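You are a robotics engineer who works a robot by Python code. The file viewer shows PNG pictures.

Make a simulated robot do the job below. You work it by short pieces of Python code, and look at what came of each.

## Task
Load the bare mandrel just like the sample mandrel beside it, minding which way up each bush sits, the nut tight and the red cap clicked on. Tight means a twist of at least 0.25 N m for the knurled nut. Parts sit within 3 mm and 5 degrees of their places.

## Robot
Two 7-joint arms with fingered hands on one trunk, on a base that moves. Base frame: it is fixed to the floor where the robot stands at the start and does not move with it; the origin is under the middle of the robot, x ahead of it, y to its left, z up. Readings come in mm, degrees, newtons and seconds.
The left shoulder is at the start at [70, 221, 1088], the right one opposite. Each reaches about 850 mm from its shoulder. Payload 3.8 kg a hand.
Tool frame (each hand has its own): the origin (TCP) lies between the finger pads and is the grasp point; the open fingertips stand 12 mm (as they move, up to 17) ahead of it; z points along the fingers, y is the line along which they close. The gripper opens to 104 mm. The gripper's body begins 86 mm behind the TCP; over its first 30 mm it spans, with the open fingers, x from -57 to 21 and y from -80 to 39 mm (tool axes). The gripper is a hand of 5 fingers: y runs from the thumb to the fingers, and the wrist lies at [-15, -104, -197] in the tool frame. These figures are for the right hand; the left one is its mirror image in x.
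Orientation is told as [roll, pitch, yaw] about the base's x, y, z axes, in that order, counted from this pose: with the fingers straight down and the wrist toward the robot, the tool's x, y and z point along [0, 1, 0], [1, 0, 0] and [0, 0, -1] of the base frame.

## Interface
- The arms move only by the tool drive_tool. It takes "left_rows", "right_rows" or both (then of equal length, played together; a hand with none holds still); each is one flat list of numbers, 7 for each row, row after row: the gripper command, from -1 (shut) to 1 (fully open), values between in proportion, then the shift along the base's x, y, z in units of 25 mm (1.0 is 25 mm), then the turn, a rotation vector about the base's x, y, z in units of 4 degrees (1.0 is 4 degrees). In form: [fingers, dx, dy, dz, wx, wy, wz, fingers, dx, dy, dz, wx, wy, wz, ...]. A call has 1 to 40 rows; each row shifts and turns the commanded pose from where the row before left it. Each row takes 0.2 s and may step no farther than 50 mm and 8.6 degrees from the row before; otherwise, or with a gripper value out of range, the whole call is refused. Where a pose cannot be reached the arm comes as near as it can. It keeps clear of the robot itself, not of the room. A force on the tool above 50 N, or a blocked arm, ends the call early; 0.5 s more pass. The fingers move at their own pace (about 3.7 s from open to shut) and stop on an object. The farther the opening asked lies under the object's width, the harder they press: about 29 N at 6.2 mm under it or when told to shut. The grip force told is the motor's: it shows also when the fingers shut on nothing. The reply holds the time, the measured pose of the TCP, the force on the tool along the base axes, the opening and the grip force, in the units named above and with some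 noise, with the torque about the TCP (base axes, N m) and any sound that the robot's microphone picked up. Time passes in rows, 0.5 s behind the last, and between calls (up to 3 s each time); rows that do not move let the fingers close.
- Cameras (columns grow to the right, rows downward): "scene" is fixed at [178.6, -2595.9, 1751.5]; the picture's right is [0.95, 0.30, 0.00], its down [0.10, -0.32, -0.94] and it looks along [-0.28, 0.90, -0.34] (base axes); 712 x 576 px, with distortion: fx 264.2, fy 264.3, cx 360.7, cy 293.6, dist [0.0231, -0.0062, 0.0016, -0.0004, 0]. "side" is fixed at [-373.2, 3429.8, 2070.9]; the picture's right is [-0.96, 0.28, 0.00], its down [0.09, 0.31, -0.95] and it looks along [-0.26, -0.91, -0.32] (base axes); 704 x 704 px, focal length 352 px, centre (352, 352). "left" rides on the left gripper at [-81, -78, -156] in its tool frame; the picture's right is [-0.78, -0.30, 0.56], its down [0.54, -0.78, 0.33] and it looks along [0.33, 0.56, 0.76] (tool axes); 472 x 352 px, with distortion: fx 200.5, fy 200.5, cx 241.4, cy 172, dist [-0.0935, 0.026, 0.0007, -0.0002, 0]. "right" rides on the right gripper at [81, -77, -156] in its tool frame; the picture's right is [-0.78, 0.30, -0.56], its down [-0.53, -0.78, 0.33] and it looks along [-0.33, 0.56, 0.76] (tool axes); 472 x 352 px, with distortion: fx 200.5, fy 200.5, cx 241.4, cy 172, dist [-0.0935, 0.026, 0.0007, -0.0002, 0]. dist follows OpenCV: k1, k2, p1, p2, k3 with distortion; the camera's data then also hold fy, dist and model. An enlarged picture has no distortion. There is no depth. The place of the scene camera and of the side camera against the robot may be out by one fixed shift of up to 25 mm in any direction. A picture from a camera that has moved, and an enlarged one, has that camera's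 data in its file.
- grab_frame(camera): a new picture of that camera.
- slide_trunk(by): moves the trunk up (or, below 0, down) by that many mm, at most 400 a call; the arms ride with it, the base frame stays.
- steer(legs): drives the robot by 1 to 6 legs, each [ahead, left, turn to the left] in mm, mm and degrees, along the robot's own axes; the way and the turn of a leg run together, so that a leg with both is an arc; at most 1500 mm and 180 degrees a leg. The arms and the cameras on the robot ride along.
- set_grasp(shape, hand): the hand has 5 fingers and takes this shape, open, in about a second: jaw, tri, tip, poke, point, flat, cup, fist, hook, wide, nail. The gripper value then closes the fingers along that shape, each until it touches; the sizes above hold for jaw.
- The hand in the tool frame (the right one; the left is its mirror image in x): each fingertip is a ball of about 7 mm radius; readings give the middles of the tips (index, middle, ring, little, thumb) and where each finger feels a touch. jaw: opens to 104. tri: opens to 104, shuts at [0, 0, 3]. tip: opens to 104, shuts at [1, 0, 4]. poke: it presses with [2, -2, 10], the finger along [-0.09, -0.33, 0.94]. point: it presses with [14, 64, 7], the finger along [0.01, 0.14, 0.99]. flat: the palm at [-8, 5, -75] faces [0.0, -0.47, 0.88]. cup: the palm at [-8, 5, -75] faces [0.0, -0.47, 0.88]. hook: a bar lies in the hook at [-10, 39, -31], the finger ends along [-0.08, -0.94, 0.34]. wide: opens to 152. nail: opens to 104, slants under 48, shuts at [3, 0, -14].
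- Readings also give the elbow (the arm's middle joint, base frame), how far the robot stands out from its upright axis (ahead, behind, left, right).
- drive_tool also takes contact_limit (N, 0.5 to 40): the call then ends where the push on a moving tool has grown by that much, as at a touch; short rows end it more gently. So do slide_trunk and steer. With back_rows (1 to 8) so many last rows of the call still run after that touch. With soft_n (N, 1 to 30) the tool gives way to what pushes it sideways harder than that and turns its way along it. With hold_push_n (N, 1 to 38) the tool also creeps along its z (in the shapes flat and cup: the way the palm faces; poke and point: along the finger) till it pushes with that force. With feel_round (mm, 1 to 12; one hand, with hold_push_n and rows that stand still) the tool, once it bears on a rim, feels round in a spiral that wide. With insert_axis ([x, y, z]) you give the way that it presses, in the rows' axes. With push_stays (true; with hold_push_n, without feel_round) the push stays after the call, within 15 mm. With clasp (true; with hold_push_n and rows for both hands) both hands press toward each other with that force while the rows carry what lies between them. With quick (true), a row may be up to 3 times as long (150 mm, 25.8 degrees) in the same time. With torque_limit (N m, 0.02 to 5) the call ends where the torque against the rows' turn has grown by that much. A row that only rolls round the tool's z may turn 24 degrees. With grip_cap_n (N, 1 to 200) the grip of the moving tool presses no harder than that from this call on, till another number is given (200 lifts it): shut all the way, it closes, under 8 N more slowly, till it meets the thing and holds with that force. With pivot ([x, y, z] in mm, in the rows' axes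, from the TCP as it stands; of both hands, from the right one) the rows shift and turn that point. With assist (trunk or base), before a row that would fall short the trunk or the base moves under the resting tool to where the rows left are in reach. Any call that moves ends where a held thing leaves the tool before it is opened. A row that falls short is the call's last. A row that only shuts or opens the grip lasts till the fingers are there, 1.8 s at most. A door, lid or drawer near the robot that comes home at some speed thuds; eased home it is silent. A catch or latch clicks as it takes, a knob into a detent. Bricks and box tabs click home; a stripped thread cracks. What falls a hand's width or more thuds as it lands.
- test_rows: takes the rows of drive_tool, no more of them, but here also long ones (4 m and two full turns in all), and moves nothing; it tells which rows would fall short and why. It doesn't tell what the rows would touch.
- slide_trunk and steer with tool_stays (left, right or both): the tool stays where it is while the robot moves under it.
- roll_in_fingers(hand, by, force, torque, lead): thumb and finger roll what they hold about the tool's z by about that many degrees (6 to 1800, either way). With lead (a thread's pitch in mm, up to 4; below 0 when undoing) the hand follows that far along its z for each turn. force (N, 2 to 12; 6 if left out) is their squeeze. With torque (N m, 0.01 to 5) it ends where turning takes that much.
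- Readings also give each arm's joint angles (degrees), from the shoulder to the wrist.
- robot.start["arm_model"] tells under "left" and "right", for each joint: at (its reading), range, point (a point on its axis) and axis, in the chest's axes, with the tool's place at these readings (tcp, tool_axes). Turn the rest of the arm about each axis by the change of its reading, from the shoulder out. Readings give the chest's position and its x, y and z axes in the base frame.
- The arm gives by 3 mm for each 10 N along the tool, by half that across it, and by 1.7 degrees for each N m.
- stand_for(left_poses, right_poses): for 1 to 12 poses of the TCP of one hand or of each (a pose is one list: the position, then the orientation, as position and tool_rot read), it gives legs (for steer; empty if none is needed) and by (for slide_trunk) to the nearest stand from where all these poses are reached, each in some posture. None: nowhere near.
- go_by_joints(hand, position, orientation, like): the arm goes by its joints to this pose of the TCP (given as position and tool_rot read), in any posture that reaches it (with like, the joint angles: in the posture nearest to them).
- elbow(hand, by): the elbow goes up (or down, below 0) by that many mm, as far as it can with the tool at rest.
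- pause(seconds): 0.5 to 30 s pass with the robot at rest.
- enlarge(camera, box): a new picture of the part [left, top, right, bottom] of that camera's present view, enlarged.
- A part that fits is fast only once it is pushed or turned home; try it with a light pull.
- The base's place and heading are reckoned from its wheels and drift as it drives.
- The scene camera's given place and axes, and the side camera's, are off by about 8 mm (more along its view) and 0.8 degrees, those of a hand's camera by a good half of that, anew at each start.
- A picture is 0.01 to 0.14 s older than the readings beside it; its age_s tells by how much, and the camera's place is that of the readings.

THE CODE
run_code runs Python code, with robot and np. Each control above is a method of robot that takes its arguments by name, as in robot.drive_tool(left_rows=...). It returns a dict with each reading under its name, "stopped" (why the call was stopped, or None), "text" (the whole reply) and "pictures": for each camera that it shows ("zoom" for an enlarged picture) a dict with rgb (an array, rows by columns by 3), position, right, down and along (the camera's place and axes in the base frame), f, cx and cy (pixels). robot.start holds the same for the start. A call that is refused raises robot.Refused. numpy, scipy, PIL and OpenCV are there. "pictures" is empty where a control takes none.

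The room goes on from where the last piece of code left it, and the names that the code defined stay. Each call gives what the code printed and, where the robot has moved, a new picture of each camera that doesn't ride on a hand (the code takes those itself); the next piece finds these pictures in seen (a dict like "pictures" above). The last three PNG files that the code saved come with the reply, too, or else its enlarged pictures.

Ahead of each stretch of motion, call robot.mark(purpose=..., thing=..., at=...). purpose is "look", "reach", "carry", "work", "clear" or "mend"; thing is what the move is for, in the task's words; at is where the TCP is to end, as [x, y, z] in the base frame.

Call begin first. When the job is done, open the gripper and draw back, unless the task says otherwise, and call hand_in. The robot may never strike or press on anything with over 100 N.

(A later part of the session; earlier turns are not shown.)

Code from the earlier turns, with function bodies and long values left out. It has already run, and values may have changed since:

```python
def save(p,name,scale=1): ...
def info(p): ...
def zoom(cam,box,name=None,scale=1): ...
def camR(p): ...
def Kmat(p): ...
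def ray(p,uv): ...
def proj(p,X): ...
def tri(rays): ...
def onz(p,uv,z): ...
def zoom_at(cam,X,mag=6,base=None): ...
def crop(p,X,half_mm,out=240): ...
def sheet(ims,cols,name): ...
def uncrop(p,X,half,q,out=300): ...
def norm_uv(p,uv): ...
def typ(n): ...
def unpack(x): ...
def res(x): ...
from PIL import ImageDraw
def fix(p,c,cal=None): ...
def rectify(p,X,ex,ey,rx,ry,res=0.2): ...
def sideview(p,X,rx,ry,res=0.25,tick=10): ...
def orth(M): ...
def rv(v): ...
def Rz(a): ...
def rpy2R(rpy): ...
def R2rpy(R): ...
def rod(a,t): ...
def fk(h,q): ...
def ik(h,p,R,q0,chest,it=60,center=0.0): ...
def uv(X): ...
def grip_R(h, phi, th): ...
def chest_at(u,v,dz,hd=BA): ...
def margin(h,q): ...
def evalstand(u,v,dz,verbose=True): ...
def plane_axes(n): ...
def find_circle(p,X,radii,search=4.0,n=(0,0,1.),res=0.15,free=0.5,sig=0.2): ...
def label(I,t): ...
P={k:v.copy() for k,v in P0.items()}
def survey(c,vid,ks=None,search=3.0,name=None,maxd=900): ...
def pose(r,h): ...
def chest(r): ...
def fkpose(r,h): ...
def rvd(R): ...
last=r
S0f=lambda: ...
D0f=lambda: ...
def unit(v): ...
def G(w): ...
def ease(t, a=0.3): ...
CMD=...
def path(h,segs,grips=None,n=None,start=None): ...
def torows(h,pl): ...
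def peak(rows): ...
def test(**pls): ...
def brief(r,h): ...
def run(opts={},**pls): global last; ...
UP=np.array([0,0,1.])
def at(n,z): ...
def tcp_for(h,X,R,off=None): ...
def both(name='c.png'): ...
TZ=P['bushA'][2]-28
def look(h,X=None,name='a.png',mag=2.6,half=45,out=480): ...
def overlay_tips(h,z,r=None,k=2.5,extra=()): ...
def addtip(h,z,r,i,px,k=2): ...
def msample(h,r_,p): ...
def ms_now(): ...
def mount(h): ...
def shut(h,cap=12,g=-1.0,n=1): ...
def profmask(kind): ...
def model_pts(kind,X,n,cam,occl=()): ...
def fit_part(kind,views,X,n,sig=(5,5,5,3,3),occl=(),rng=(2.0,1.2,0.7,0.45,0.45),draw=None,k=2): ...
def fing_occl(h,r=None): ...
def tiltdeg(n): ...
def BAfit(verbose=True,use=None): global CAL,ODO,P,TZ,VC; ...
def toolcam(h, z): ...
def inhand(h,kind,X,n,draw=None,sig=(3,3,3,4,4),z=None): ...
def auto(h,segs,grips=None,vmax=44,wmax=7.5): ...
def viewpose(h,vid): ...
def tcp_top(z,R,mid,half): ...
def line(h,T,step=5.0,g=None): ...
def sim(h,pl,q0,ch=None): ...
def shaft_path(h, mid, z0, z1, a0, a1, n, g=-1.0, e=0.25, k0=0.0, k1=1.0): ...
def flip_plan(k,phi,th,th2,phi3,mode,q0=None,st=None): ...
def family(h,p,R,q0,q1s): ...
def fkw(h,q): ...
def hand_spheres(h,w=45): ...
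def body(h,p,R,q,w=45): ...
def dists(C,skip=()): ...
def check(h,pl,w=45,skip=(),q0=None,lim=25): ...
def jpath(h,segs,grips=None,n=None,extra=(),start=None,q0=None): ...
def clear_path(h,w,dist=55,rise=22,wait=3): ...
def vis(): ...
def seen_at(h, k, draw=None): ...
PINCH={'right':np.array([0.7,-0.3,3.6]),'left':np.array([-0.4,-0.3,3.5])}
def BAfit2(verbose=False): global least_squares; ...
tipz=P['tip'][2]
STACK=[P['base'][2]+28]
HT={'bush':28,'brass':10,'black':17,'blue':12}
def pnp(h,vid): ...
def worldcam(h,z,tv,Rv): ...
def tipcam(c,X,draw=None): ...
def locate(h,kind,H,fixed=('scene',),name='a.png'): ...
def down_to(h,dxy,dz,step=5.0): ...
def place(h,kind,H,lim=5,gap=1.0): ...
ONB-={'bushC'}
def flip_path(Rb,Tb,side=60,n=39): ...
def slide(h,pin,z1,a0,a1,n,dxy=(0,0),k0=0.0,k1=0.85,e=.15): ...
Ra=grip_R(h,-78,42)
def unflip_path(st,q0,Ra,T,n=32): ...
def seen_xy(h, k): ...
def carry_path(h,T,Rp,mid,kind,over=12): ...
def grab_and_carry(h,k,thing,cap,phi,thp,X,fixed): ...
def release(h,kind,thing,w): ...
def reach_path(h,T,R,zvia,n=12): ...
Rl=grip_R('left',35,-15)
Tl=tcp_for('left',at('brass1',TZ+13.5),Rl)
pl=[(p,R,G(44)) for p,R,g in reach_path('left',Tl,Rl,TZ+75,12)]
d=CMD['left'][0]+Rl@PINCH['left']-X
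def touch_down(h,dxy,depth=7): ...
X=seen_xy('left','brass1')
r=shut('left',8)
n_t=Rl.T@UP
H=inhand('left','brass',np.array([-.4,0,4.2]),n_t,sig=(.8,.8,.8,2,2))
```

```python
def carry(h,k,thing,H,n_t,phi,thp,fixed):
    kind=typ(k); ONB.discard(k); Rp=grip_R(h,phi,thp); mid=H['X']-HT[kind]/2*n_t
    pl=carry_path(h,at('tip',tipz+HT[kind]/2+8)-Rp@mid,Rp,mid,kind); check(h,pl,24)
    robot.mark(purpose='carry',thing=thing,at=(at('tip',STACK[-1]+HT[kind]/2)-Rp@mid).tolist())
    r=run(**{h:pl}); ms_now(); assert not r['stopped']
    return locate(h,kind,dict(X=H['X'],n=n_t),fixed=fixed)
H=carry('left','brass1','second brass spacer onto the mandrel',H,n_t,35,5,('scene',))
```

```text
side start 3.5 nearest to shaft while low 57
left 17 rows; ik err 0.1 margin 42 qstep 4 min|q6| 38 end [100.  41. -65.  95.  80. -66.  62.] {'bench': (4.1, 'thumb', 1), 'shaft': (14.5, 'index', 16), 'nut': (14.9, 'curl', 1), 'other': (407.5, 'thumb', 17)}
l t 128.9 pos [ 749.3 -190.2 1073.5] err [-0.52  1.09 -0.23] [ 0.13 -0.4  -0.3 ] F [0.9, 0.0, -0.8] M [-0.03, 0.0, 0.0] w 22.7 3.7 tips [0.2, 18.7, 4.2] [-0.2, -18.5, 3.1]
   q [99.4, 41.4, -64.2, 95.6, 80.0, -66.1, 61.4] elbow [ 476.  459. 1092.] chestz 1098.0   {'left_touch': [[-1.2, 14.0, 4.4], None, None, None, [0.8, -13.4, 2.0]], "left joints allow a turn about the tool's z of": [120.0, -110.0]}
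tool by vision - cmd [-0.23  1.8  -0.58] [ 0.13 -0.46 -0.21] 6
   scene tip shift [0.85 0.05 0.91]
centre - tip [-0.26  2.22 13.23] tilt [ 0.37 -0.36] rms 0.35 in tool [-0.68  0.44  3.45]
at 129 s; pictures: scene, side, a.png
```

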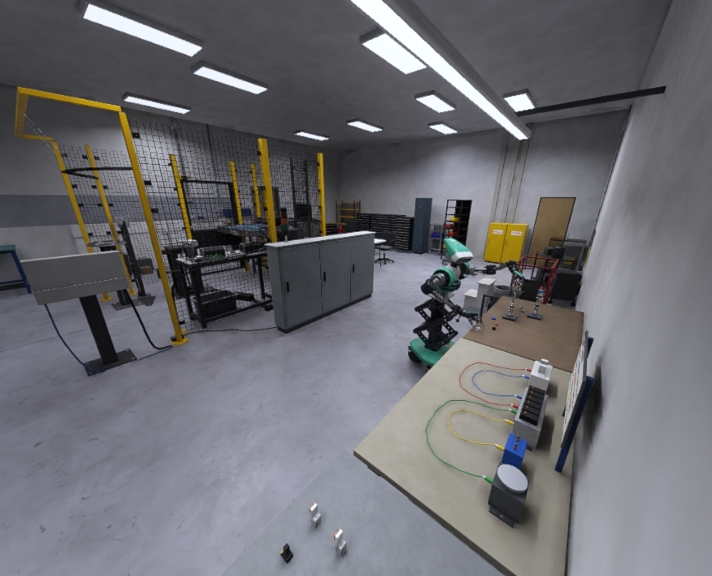

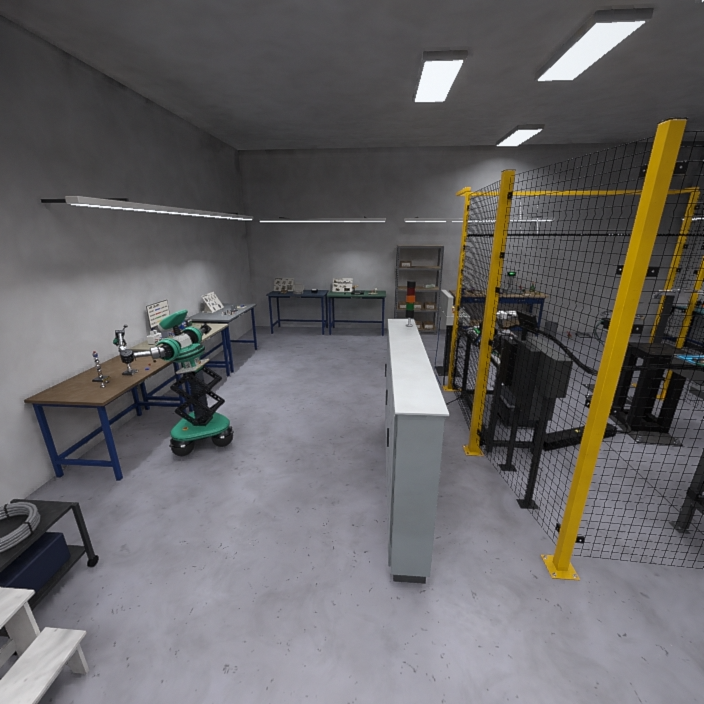

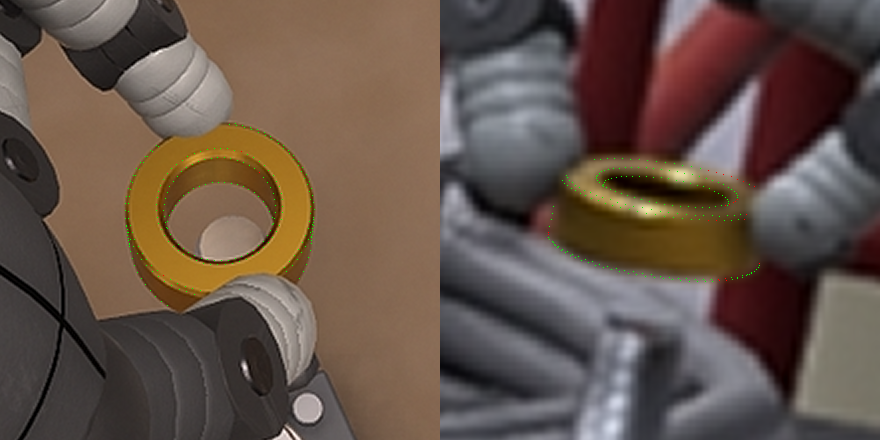

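```python
H['off'][:2]=[-0.3,1.9]
r=place('left','brass',H,4,gap=0.8); assert not r['stopped'] and np.linalg.norm(r['left_wrist_force'])<6
look('left',mag=3,half=45,name='b.png')
release('left','brass','second brass spacer',54)
CMD['left'][0]=CMD['left'][0]+[-0.2,0.9,0]
X=seen_at('right','bushD'); X=np.r_[(X[:2]+P['bushD'][:2])/2,X[2]]; assert np.linalg.norm(X-P['bushD'])<4
Ta=tcp_for('right',X-[0,0,8],Ra)
Rl=grip_R('left',36,-10); Tl=tcp_for('left',at('bushA',TZ+65),Rl)
pll=auto('left',[(np.r_[Tl[:2],900],Rl,0,12,.4),(Tl,None,5,13,.5)]); n=len(pll); plr=path('right',[(Ta,None,n-5,n,.5)]); check('left',pll,54,lim=40); check('right',plr,56)
```

```text
l t 131.6 pos [ 751.5 -192.2 1020.4] err [ 1.38  0.99 -0.09] [ 0.18 -0.31 -0.3 ] F [-0.7, 0.4, 0.3] M [-0.01, 0.01, -0.01] w 22.7 4.1 tips [0.2, 18.7, 4.2] [-0.9, -19.4, 2.9]
   q [93.7, 42.9, -65.7, 98.4, 75.8, -61.2, 62.2] elbow [ 474.  465. 1066.] chestz 1098.0   {'left_touch': [[-0.4, 12.8, 3.3], None, None, None, [-0.6, -12.7, 3.6]], "left joints allow a turn about the tool's z of": [120.0, -120.0]}
l t 133.3 pos [ 750.8 -191.   939.5] err [ 0.68  2.19 -0.03] [ 0.18 -0.31 -0.3 ] F [0.3, 0.2, -0.4] M [0.04, 0.02, -0.03] w 22.7 3.3 tips [0.2, 18.7, 4.2] [-0.9, -19.4, 2.9]
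   q [86.4, 45.1, -69.9, 100.9, 69.6, -52.6, 63.3] elbow [ 458.  473. 1036.] chestz 1096.8   {'left_touch': [[-0.7, 14.8, 4.3], None, None, None, [-0.1, -13.4, 2.4]], "left joints allow a turn about the tool's z of": [120.0, -130.0]}
left 8 rows; ik err 0.0 margin 43 qstep 3 min|q6| 52 end [ 87.  51. -67. 100.  78. -54.  55.] {'shaft': (9.9, 'curl', 1), 'stack': (6.1, 'thumb', 3), 'other': (357.7, 'thumb', 1)}
l t 136.4 pos [ 774.8 -143.3  961.8] err [0.22 0.63 0.27] [ 0.13 -0.4  -0.3 ] F [1.3, -0.8, 0.3] M [0.01, 0.06, -0.03] w 54.2 0.1 tips [0.4, 33.9, 4.2] [0.1, -35.3, 2.0]
   q [86.4, 51.5, -66.1, 100.4, 77.9, -53.9, 54.5] elbow [ 440.  499. 1046.] chestz 1096.8   {"left joints allow a turn about the tool's z of": [120.0, -130.0]}
in hand [20.52 -1.08  7.91] phi -77.97 side 0.15 rms 0.13
   bushD offset [-0.29 -0.36  1.52]
left 13 rows; ik err 0.1 margin 43 qstep 5 min|q6| 37 end [ 69.  71. -64.  84. 101. -37.  23.] {'bushA': (32.5, 'thumb', 13), 'other': (414.9, 'thumb', 1)}
right 13 rows; ik err 0.0 margin 10 qstep 2 min|q6| 60 end [ 37.  90. -75. 129. -46. -61.  43.] {'bench': (13.7, 'index', 13), 'bushD': (6.0, 'curl', 13), 'other': (415.1, 'palm', 8)}
at 136 s; pictures: scene, side, b.png
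```

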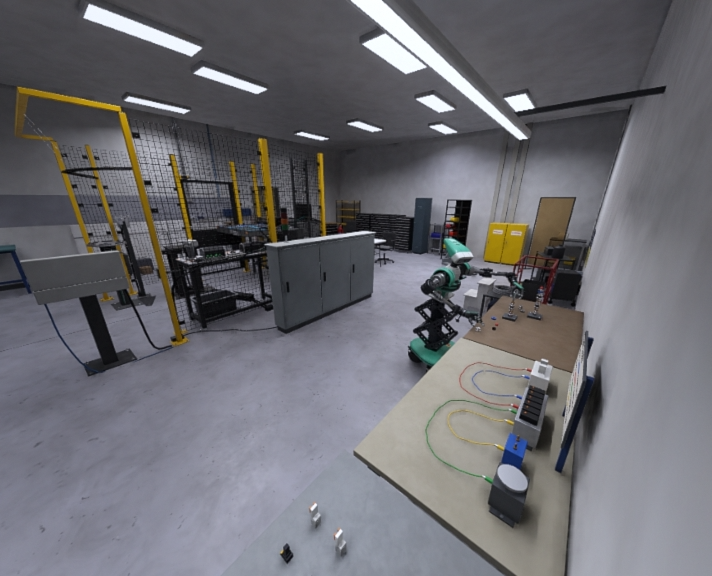

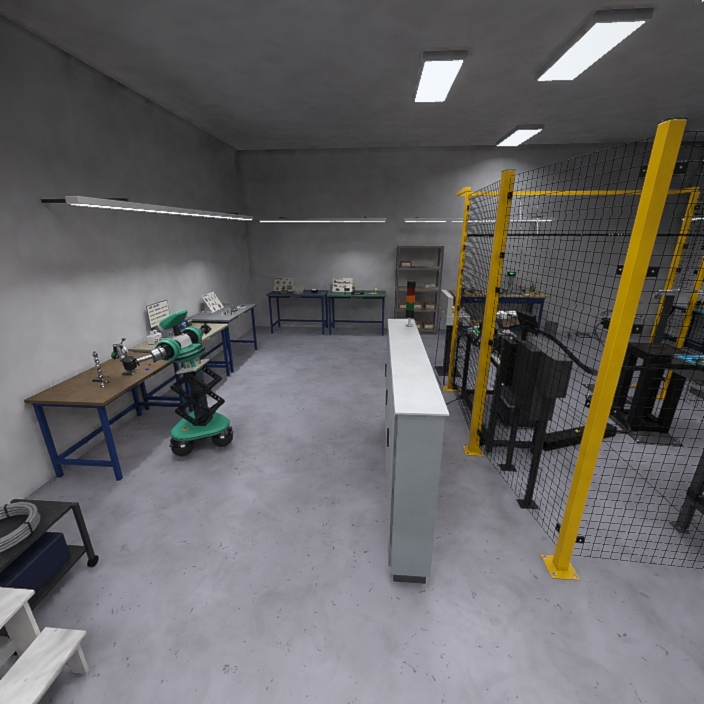

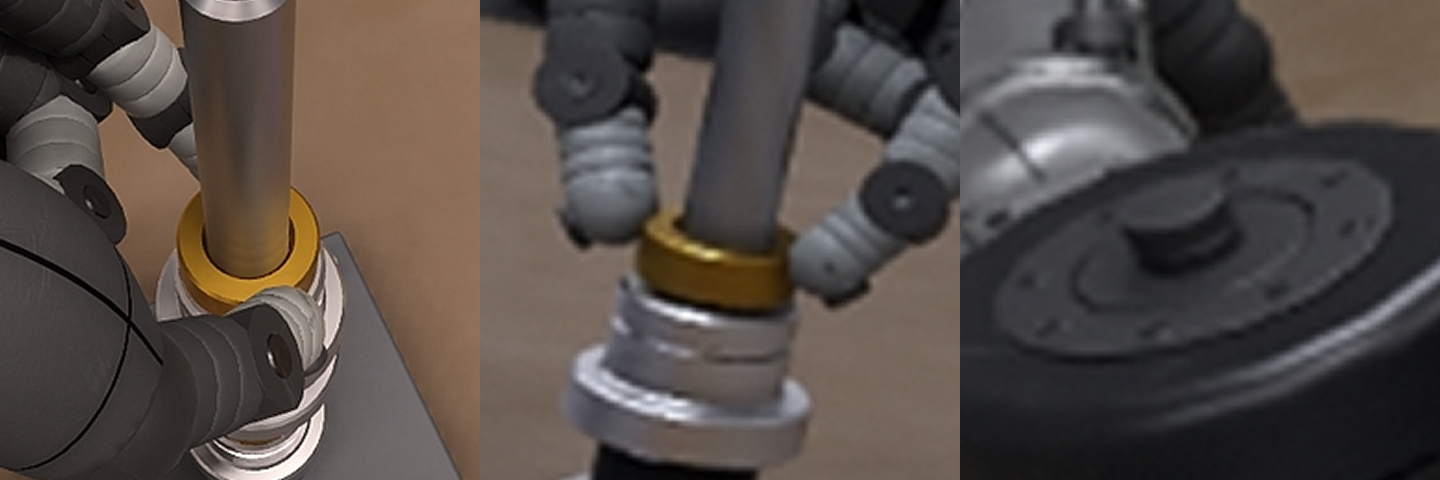

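```python
robot.mark(purpose='reach',thing='fourth bush (right hand); the left hand goes on to the fifth bush',at=Ta.tolist())
r=run(left=pll,right=plr); ms_now(); h='right'
X=seen_at('right','bushD'); d=CMD['right'][0]+Ra@PINCH['right']-X; print('pinch - axis',d); assert np.linalg.norm(d[:2])<1.6 and -9.5<d[2]<-6
r=shut('right',14); ms_now(); n_t=Ra.T@UP
H=inhand(h,'bush',Ra.T@(X-CMD[h][0]),n_t,sig=(1,1,1,2,2)); ONB.discard('bushD')
zs=look('right',mag=2.4,half=50)
mid=H['X']-14*n_t; Rb=grip_R(h,102,-27); th2=-27
Tb=at('tip',tipz+14+18)-Rb@mid; fp=flip_path(Rb,Tb); Q=check(h,fp,25); print(Q[::5].round())
p3=shaft_path(h,PINCH[h],1070,945,(102,th2),(102,th2),12); check(h,p3,25,q0=Q[-1],lim=60)
test(right=fp+p3[-1:]); print(peak(torows(h,fp)))
```

```text
l t 139.4 pos [894.   90.6 846.3] err [ 1.04  0.58 -1.36] [ 0.27 -0.16 -0.4 ] F [0.1, 0.0, -0.7] M [-0.01, -0.03, -0.01] w 54.2 0.0 tips [0.4, 33.9, 4.2] [0.1, -35.3, 2.0]
   q [70.5, 71.4, -64.7, 83.9, 101.6, -37.5, 22.6] elbow [ 351.  554. 1036.] chestz 1096.7   {"left joints allow a turn about the tool's z of": [70.0, -120.0], "right joints allow a turn about the tool's z of": [200.0, -130.0]}
r t 139.4 pos [ 464.5 -538.7  800.3] err [ 0.55 -0.96 -2.31] [ 0.2  -0.25  0.1 ] F [0.3, 0.3, 0.3] M [0.04, -0.01, -0.02] w 55.9 0.1 tips [-0.1, 35.5, 4.0] [-0.5, -35.9, 2.7]
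   q [36.7, 89.7, -74.4, 129.3, -46.7, -61.4, 43.7] elbow [ 245. -444. 1065.] chestz 1096.7   {"left joints allow a turn about the tool's z of": [70.0, -120.0], "right joints allow a turn about the tool's z of": [200.0, -130.0]}
in hand [-7.41 -0.25  1.72] phi -78.03 side 0.06 rms 0.20
   bushD offset [-0.15 -0.02  1.84]
pinch - axis [ 0.01 -0.16 -8.32]
r t 141.7 pos [ 464.4 -538.9  800.3] err [ 0.45 -1.16 -2.31] [ 0.2  -0.25  0.1 ] F [0.7, 0.1, 0.7] M [-0.01, 0.01, -0.03] w 24.4 14.1 tips [-0.3, 16.5, 3.7] [-0.4, -21.9, 2.0]
   q [36.7, 89.8, -74.4, 129.3, -46.7, -61.3, 43.7] elbow [ 245. -444. 1065.] chestz 1096.7   {'left_mean force': [0.01, 0.08, -0.05], 'right_mean force': [0.14, 0.08, 0.2], 'right_touch': [[0.4, 11.9, 3.4], None, None, None, [0.1, -16.7, 3.3]], "right joints allow a turn about the tool's z of": [200.0, -130.0]}
in hand [-7.89 -2.07  2.31] phi -78.17 side 0.97 rms 0.20
right 39 rows; ik err 0.0 margin 2 qstep 4 min|q6| 33 end [ 43.  21. -37. 115.  -9. -33. 139.] {'bench': (14.8, 'index', 1), 'shaft': (17.6, 'curl', 39), 'other': (297.2, 'thumb', 39)}
[[ 37.  90. -74. 130. -46. -61.  43.]
 [ 41.  97. -70. 138. -36. -58.  43.]
 [ 48.  93. -64. 141. -22. -53.  58.]
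 [ 55.  84. -57. 140.  -5. -49.  74.]
 [ 57.  69. -51. 134.   3. -46.  95.]
 [ 54.  50. -45. 125.   3. -42. 116.]
 [ 46.  32. -37. 118.  -3. -34. 135.]
 [ 43.  22. -37. 115.  -9. -33. 139.]]
right 12 rows; ik err 0.0 margin 29 qstep 2 min|q6| 12 end [ 25.  13. -31. 104. -28. -12. 141.] {'bench': (55.3, 'j6', 12), 'shaft': (4.2, 'thumb', 3), 'stack': (0.1, 'thumb', 12), 'blue': (57.9, 'wrist', 12), 'other': (292.8, 'thumb', 4)}
right 40 peak [134.2   7.4]
every row is in reach
right fingertips at the last pose, as now bent (base frame): [[761.0, -206.0, 943.0], [708.0, -227.0, 923.0], [702.0, -227.0, 905.0], [700.0, -230.0, 893.0], [735.0, -179.0, 943.0]]
(np.float64(20.77632219335886), np.float64(7.376852822011779))
at 142 s; pictures: scene, side, a.png
```

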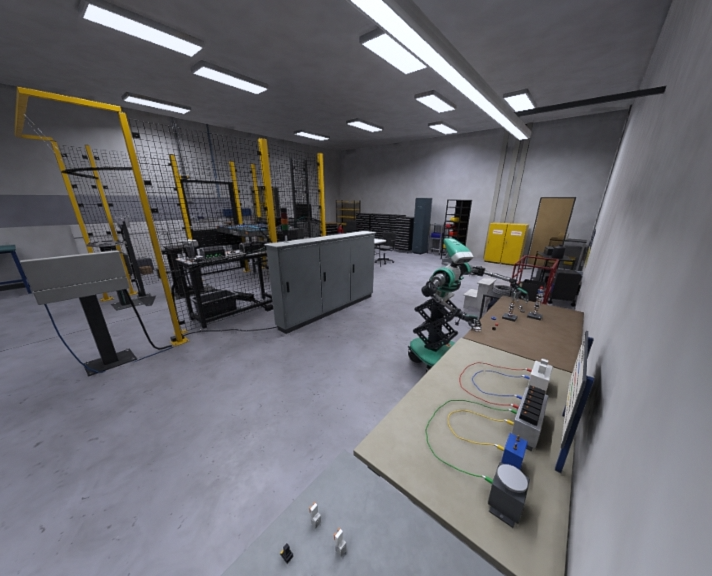

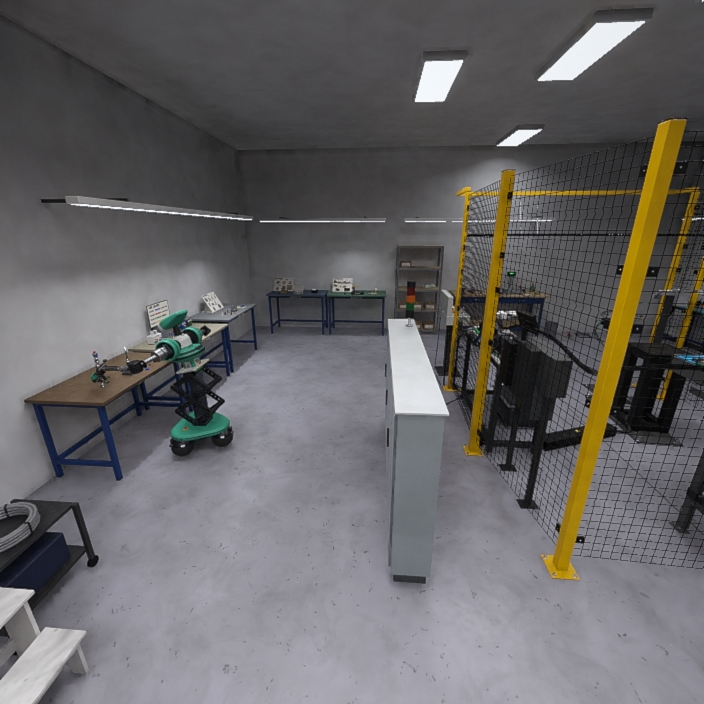

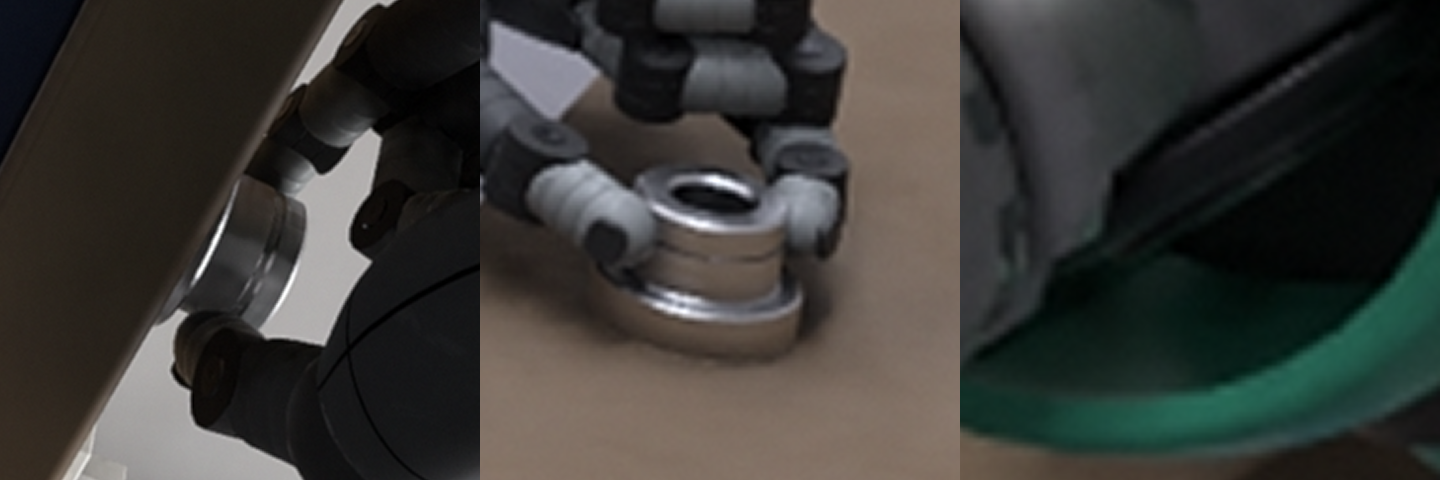

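```python
robot.mark(purpose='carry',thing='fourth bush, turned flange up, onto the mandrel',at=(at('tip',STACK[-1]+14)-Rb@mid).tolist())
r=run(right=fp); ms_now(); Hp=H
H=locate(h,'bush',dict(X=H['X'],n=n_t),fixed=('side',),name='b.png')
zs=look(h,mag=2.4,half=50)
def vline(I):
    ImageDraw.Draw(I).line([(I.width/2,0),(I.width/2,I.height)],fill=(0,255,0)); return I
vline(sideview(tipcam('side',P['tip']),P['tip'],(-35,35),(1010,1110),0.15)).save('c.png')
```

```text
r t 149.9 pos [ 749.6 -199.1 1076.5] err [ 2.03 -0.84 -1.2 ] [ 0.21 -0.08 -0.3 ] F [-0.3, -0.7, -1.6] M [-0.01, 0.02, 0.01] w 23.0 14.3 tips [-0.3, 16.5, 3.7] [-0.4, -21.3, 3.3]
   q [42.5, 20.1, -36.3, 114.9, -9.7, -33.1, 137.9] elbow [ 390. -241.  864.] chestz 1096.6   {'right_touch': [[-0.1, 12.1, 4.3], None, None, None, [0.7, -16.7, 2.8]], "right joints allow a turn about the tool's z of": [140.0, -330.0]}
tool by vision - cmd [ 0.28 -1.09  0.04] [ 0.31 -0.06 -0.29] 2
   side tip shift [ 0.95 -0.08  1.09]
centre - tip [-0.7  -1.15 31.93] tilt [-0.95  0.15] rms 0.40 in tool [-7.86 -2.45  1.55]
   side tip shift [ 0.96 -0.13  1.21]
at 150 s; pictures: scene, side, b.png, a.png, c.png
```

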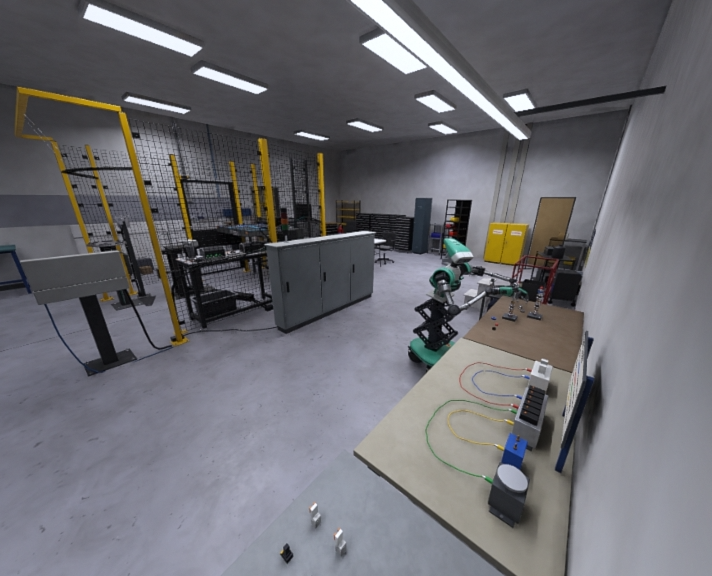

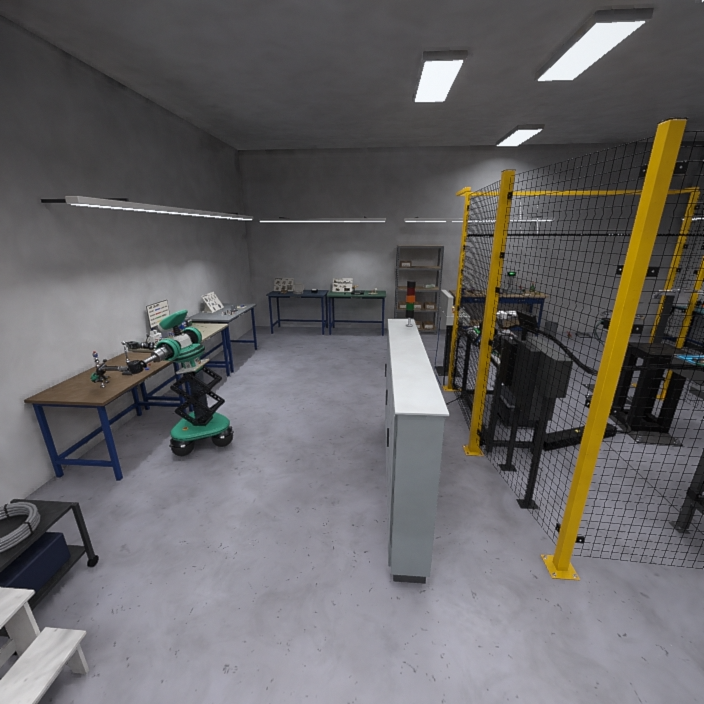

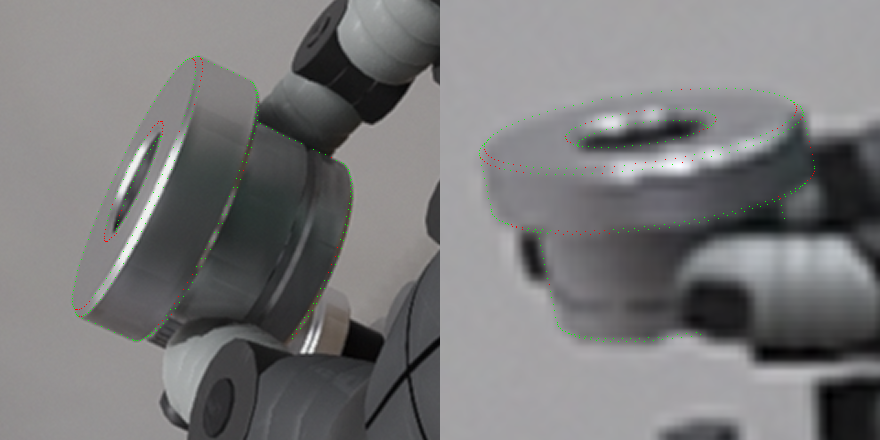

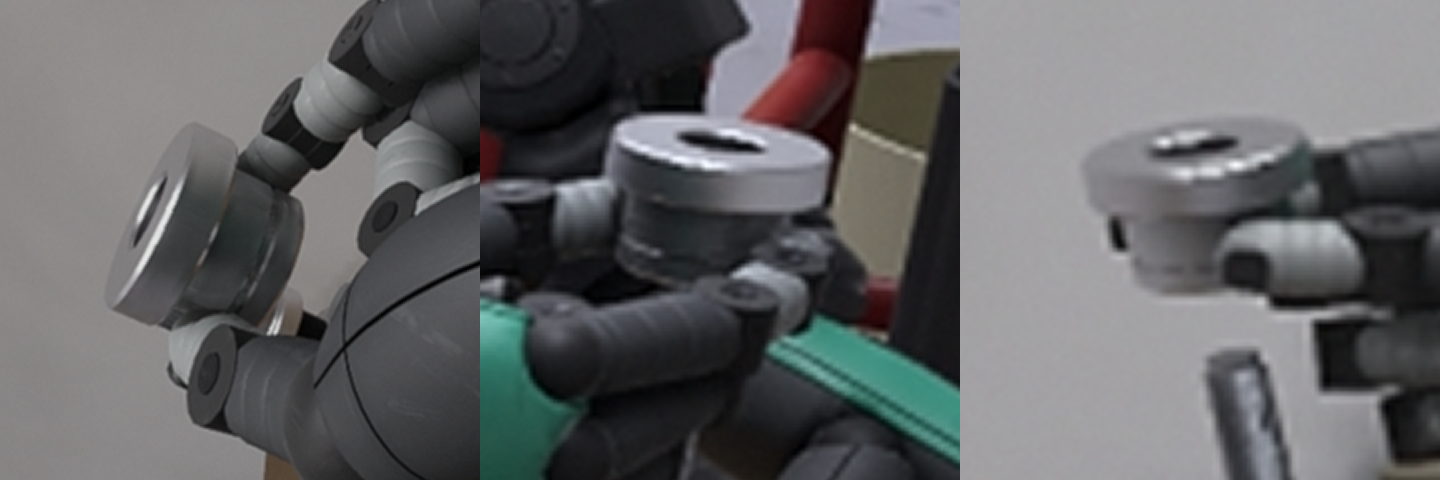

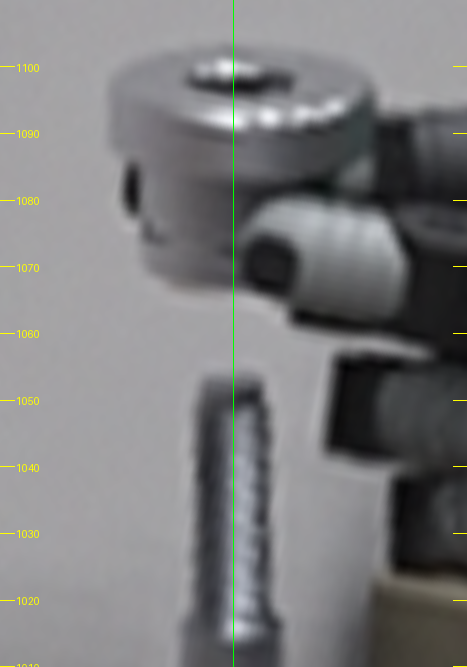

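```python
off=np.array([-0.7,-0.9,31.9]); zb=tipz+off[2]-14
r=run({'contact_limit':6},right=down_to(h,-off,(tipz-62)-zb)); assert not r['stopped'] and np.linalg.norm(r['right_wrist_force'])<6
pin=np.array([0,-2.2,3.4]); zp=(CMD[h][0]+CMD[h][1]@pin)[2]
pl=slide(h,pin,zp-(tipz-62-STACK[-1]-1.5),(102,th2),(88,th2),13,e=.2); Q=check(h,pl,25,lim=40)
r=run({'contact_limit':7,'grip_cap_n':6},right=pl)
zs=look(h,mag=2.4,half=50)
```

```text
r t 153.8 pos [ 750.1 -198.2  996.1] err [ 1.83 -0.84 -1.7 ] [ 0.21 -0.08 -0.3 ] F [-0.3, 0.5, -0.8] M [0.0, -0.01, 0.02] w 22.6 13.7 tips [-0.3, 16.5, 3.7] [-1.2, -21.9, 3.2]
   q [31.8, 17.2, -34.7, 109.5, -21.6, -21.4, 141.9] elbow [ 347. -225.  827.] chestz 1096.8   {'right_touch': [[0.5, 12.1, 4.3], None, None, None, [-1.0, -16.2, 2.7]], "right joints allow a turn about the tool's z of": [180.0, -40.0]}
right 13 rows; ik err 0.0 margin 30 qstep 1 min|q6| 21 end [ 38.  27. -43. 111. -12. -30. 136.] {'shaft': (2.6, 'thumb', 1), 'stack': (2.0, 'thumb', 13), 'other': (295.2, 'thumb', 1)}
r t 156.8 pos [ 749.9 -197.6  943.8] err [ 1.69 -0.19 -1.57] [ 0.37  0.33 -0.1 ] F [-0.3, 0.7, 0.2] M [0.0, -0.02, 0.0] w 22.1 6.1 tips [-0.5, 17.2, 4.7] [0.3, -22.8, 3.3]
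   q [37.1, 26.1, -42.3, 110.4, -11.6, -30.6, 135.1] elbow [ 364. -263.  853.] chestz 1096.8   {'right_touch': [[0.7, 12.3, 4.6], None, None, None, [-0.2, -17.2, 2.7]], "right joints allow a turn about the tool's z of": [140.0, -330.0]}
at 157 s; pictures: scene, side, a.png
```

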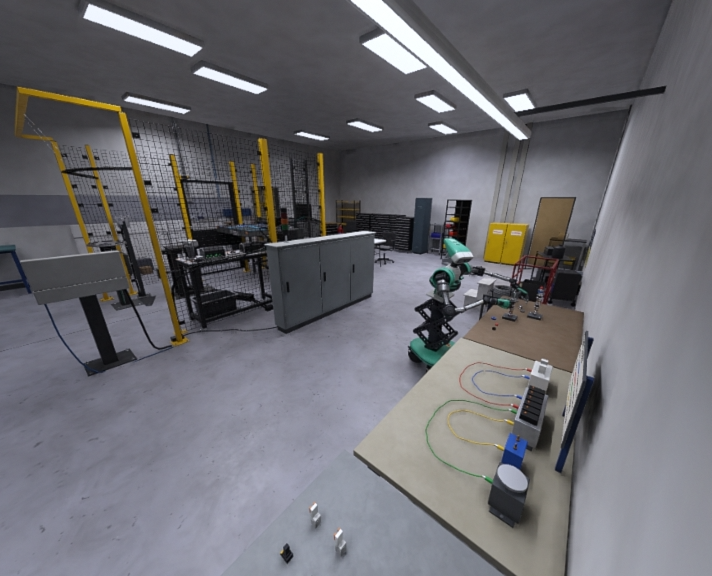

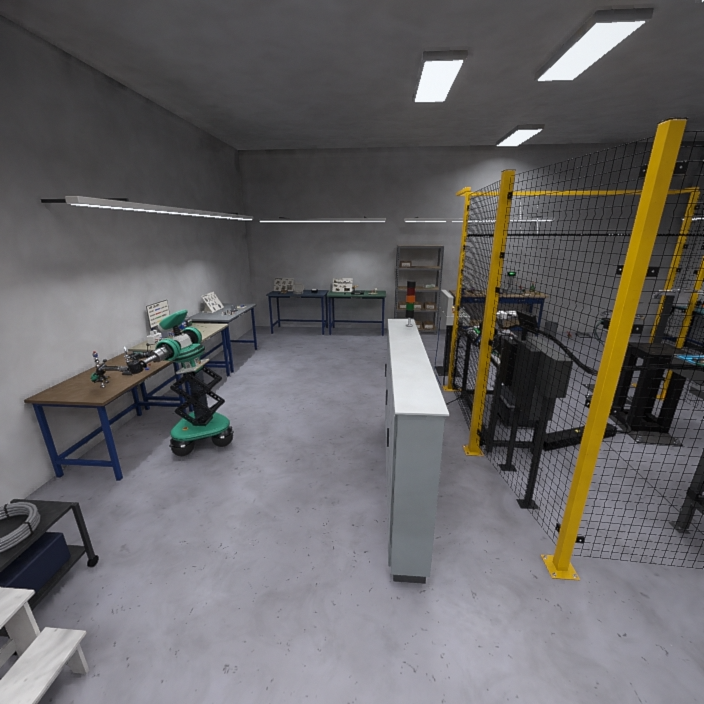

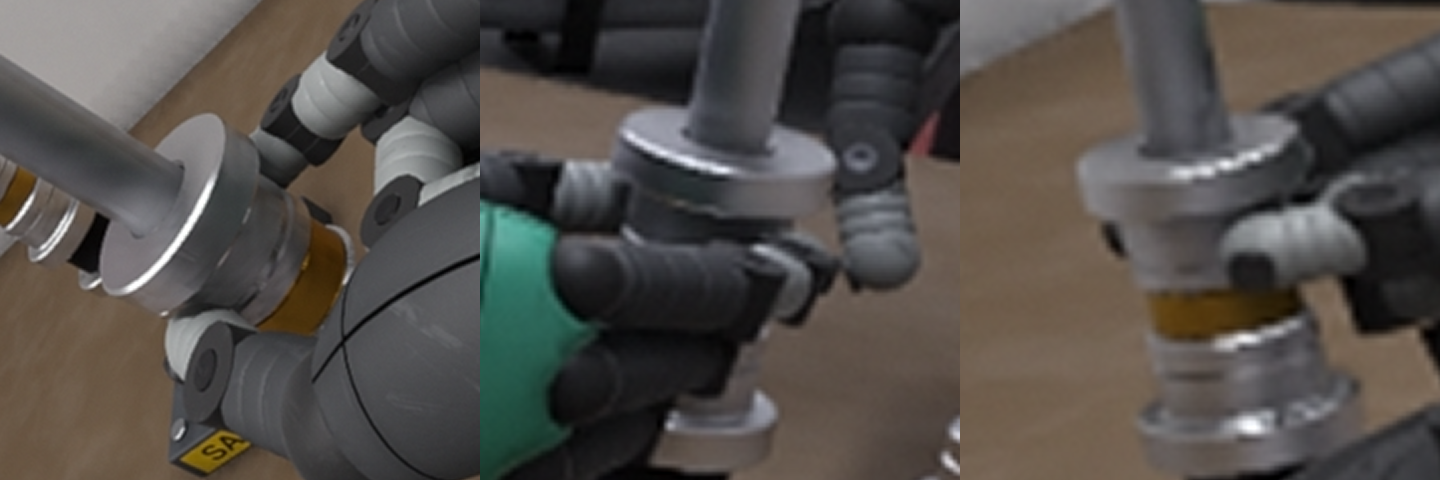

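```python
STACK.append(STACK[-1]+28); h='right'
plc=clear_path(h,54,dist=55,rise=0,wait=4); check(h,plc,54)
robot.mark(purpose='clear',thing='fourth bush',at=plc[-1][0].tolist()); r=run(right=plc)
CMD[h][0]=CMD[h][0]+[0.7,-0.6,-1.5]
Rr=grip_R(h,36,0); Tr=tcp_for(h,at('black2',TZ+13.5),Rr)
pl=auto(h,[(np.r_[Tr[:2],TZ+85],Rr,0,14,.35),(Tr,None,9,17,.5)],{1:G(48)}); Q=check(h,pl,48,lim=40); test(right=pl)
```

```text
right 9 rows; ik err 0.0 margin 26 qstep 4 min|q6| 28 end [ 31.  36. -38. 118.  -9. -28. 137.] {'shaft': (17.1, 'thumb', 1), 'stack': (4.6, 'thumb', 1), 'other': (297.4, 'thumb', 4)}
r t 160.1 pos [ 707.  -233.9  944.9] err [-0.09  0.03 -0.47] [ 0.37  0.33 -0.1 ] F [0.0, 0.3, 0.8] M [0.01, -0.03, 0.0] w 54.6 0.2 tips [0.1, 34.3, 4.3] [0.0, -34.9, 2.8]
   q [31.5, 36.5, -38.2, 118.7, -9.1, -28.7, 137.8] elbow [ 331. -312.  864.] chestz 1096.6   {"right joints allow a turn about the tool's z of": [120.0, -340.0]}
right 17 rows; ik err 0.0 margin 25 qstep 38 min|q6| 10 end [ 90.  77. -99.  97. 118. -25.   8.] {'bench': (6.1, 'thumb', 17), 'stack': (34.8, 'thumb', 1), 'black2': (9.7, 'thumb', 16), 'other': (346.6, 'thumb', 1)}
right 17 peak [30.5  6.4]
every row is in reach
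right fingertips at the last pose, as now bent (base frame): [[621.0, -482.0, 793.0], [572.0, -503.0, 829.0], [563.0, -519.0, 827.0], [556.0, -530.0, 825.0], [557.0, -457.0, 794.0]]
at 160 s; pictures: scene, side
```

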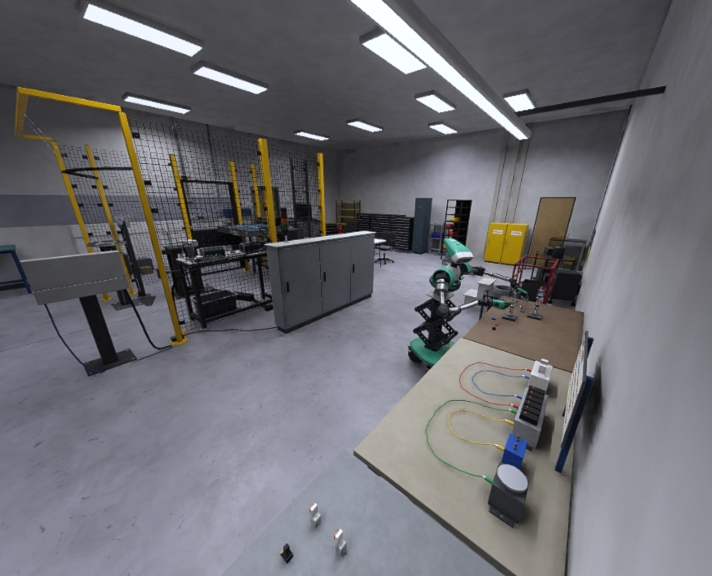

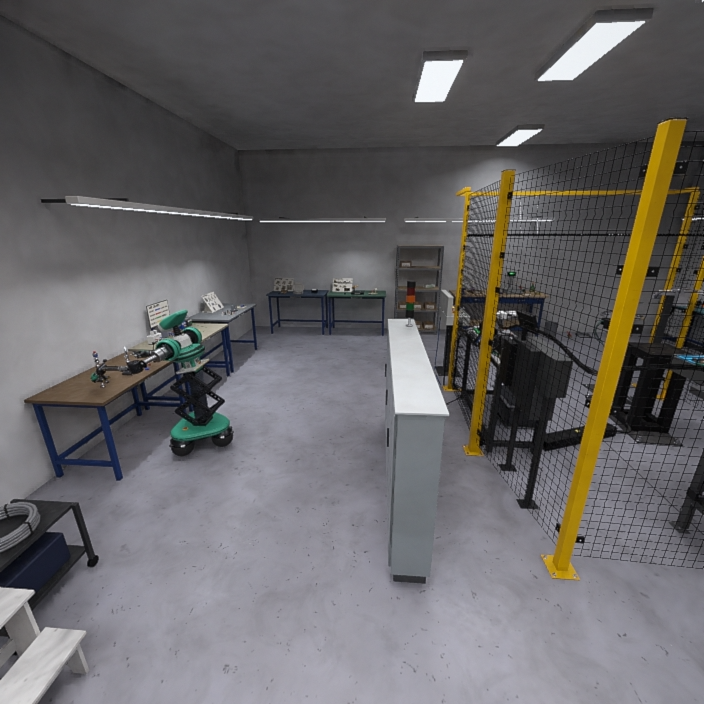

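```python
for th in(-30,-20,-10):
    for e in(9,14):
        Rr=grip_R(h,36,th); Tr=tcp_for(h,at('black2',TZ+13.5),Rr)
        pl=auto(h,[(None,Rr,0,e,.35),(np.r_[Tr[:2],TZ+85],None,0,14,.35),(Tr,None,9,17,.5)],{1:G(48)}); print(th,e,end=' '); Q=check(h,pl,48,lim=5)
```

```text
-30 9 right 21 rows; ik err 0.0 margin 19 qstep 8 min|q6| 28 end [ 48.  79. -56. 115.  38. -35.  98.] {'other': (346.1, 'thumb', 1)}
-30 14 right 17 rows; ik err 0.0 margin 20 qstep 7 min|q6| 28 end [ 47.  79. -56. 115.  38. -35.  98.] {'other': (346.5, 'thumb', 1)}
-20 9 right 21 rows; ik err 0.0 margin 21 qstep 10 min|q6| 26 end [ 57.  80. -65. 110.  57. -26.  75.] {'other': (346.1, 'thumb', 1)}
-20 14 right 17 rows; ik err 0.0 margin 22 qstep 12 min|q6| 25 end [ 58.  80. -66. 110.  57. -26.  75.] {'other': (346.5, 'thumb', 1)}
-10 9 right 22 rows; ik err 0.0 margin 23 qstep 12 min|q6| 24 end [ 67.  79. -74. 104.  86. -24.  41.] {'other': (346.1, 'thumb', 1)}
-10 14 right 17 rows; ik err 0.1 margin 24 qstep 19 min|q6| 17 end [ 73.  79. -81. 104.  87. -23.  42.] {'other': (346.6, 'thumb', 1)}
at 160 s; pictures: none, as the robot has not moved
```

```python
Rr=grip_R(h,36,-26); Tr=tcp_for(h,at('black2',TZ+13.0),Rr)
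pl=auto(h,[(None,Rr,0,13,.35),(np.r_[Tr[:2],TZ+85],None,0,14,.35),(Tr,None,9,18,.5)],{1:G(48)}); Q=check(h,pl,48)
robot.mark(purpose='reach',thing='second black spacer',at=Tr.tolist())
r=run(right=pl); ms_now()
X=seen_xy(h,'black2'); d=CMD[h][0]+Rr@PINCH[h]-X; print('pinch - axis',d)
zs=look(h,mag=2.6,half=45,name='b.png')
```

```text
right 18 rows; ik err 0.1 margin 20 qstep 9 min|q6| 28 end [ 51.  80. -60. 113.  44. -31.  90.] {'bench': (5.6, 'thumb', 18), 'black2': (9.7, 'thumb', 16), 'other': (346.5, 'thumb', 1)}
r t 163.9 pos [ 588.5 -471.2  796.2] err [1.17 0.48 0.64] [ 0.21  0.06 -0.1 ] F [0.7, 0.1, -0.7] M [0.01, 0.0, -0.01] w 47.8 0.1 tips [0.0, 30.9, 4.2] [0.6, -32.0, 3.6]
   q [47.2, 78.9, -54.8, 112.7, 44.4, -31.6, 89.5] elbow [ 283. -435. 1033.] chestz 1096.9   {"right joints allow a turn about the tool's z of": [130.0, -20.0]}
in hand [ 1.04 -0.86  0.3 ] phi 36.05 side 0.01 rms 0.14
   black2 offset [-1.61 -0.71 -1.24]
   on plane [-2.28 -0.35  0.5 ]
pinch - axis [ 2.28  0.35 -4.61]
at 164 s; pictures: scene, side, b.png
```

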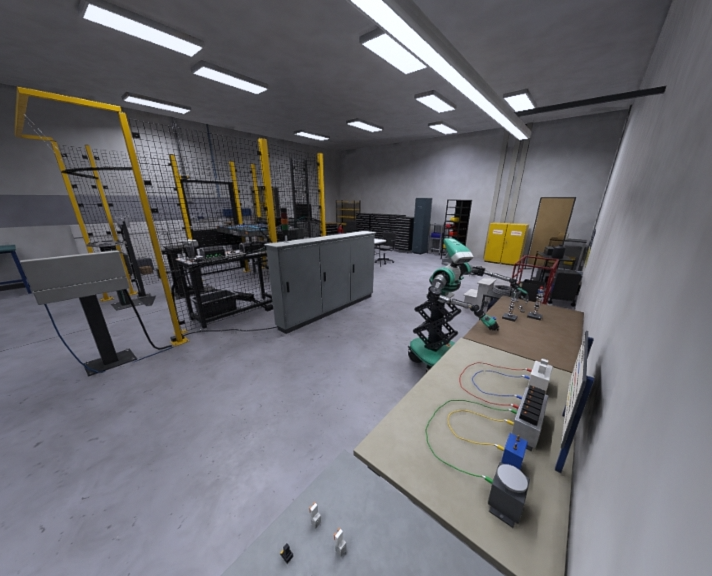

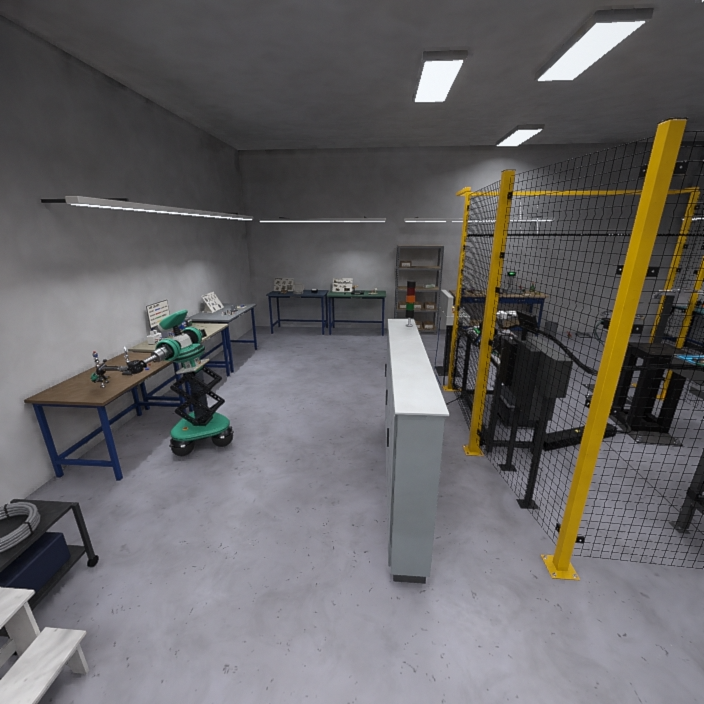

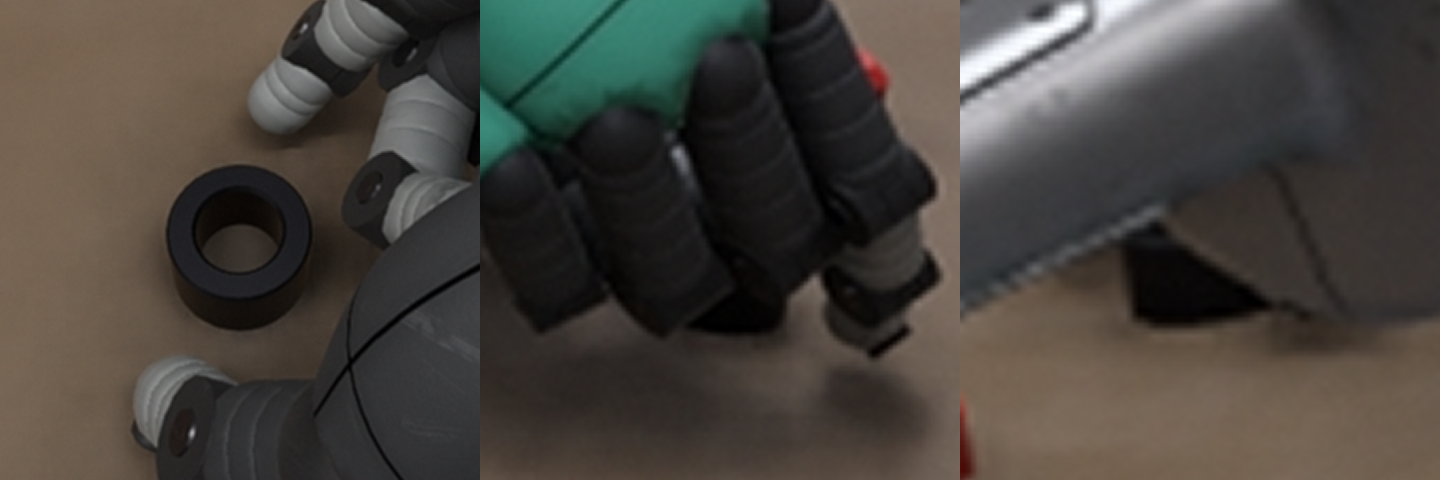

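```python
def shut(h,cap=12,d=None):
    p,R,_=CMD[h]; pl=[(p,R,-1.0)] if d is None else [(p+d,R,-1.0)]*2
    return run({'grip_cap_n':cap},**{h:pl})
r=shut(h,10,np.array([-1.7,-0.6,-1.5])); ms_now(); CMD[h][0]=CMD[h][0]+[1.2,0.5,0.8]
n_t=Rr.T@UP; H=inhand(h,'black',PINCH[h]+5*n_t,n_t,sig=(1,1,1,2,2))
assert r['right_grip_force']>5 and np.degrees(np.arccos(H['n']@n_t))<3
H=carry(h,'black2','second black spacer onto the mandrel',H,n_t,36,0,('side',))
```

```text
r t 164.8 pos [ 588.3 -471.   793.9] err [ 2.67  1.28 -0.16] [ 0.29  0.13 -0.3 ] F [-1.4, 0.1, 0.0] M [-0.02, 0.01, 0.0] w 30.5 0.0 tips [-0.2, 22.6, 3.9] [0.1, -23.6, 3.5]
   q [46.9, 79.2, -54.8, 112.9, 44.1, -31.3, 89.9] elbow [ 287. -438. 1032.] chestz 1096.9   {"right joints allow a turn about the tool's z of": [130.0, -20.0]}
in hand [ 3.43 -0.91  0.3 ] phi 36.17 side -0.07 rms 0.14
Traceback (most recent call last):
  File "code61", line 7, in <module>
    assert r['right_grip_force']>5 and np.degrees(np.arccos(H['n']@n_t))<3
           ^^^^^^^^^^^^^^^^^^^^^^^^^^^^^^^^^^^^^^^^^^^^^^^^^^^^^^^^^^^^^^^
AssertionError
at 165 s; pictures: scene, side, 679_zoom.png
```

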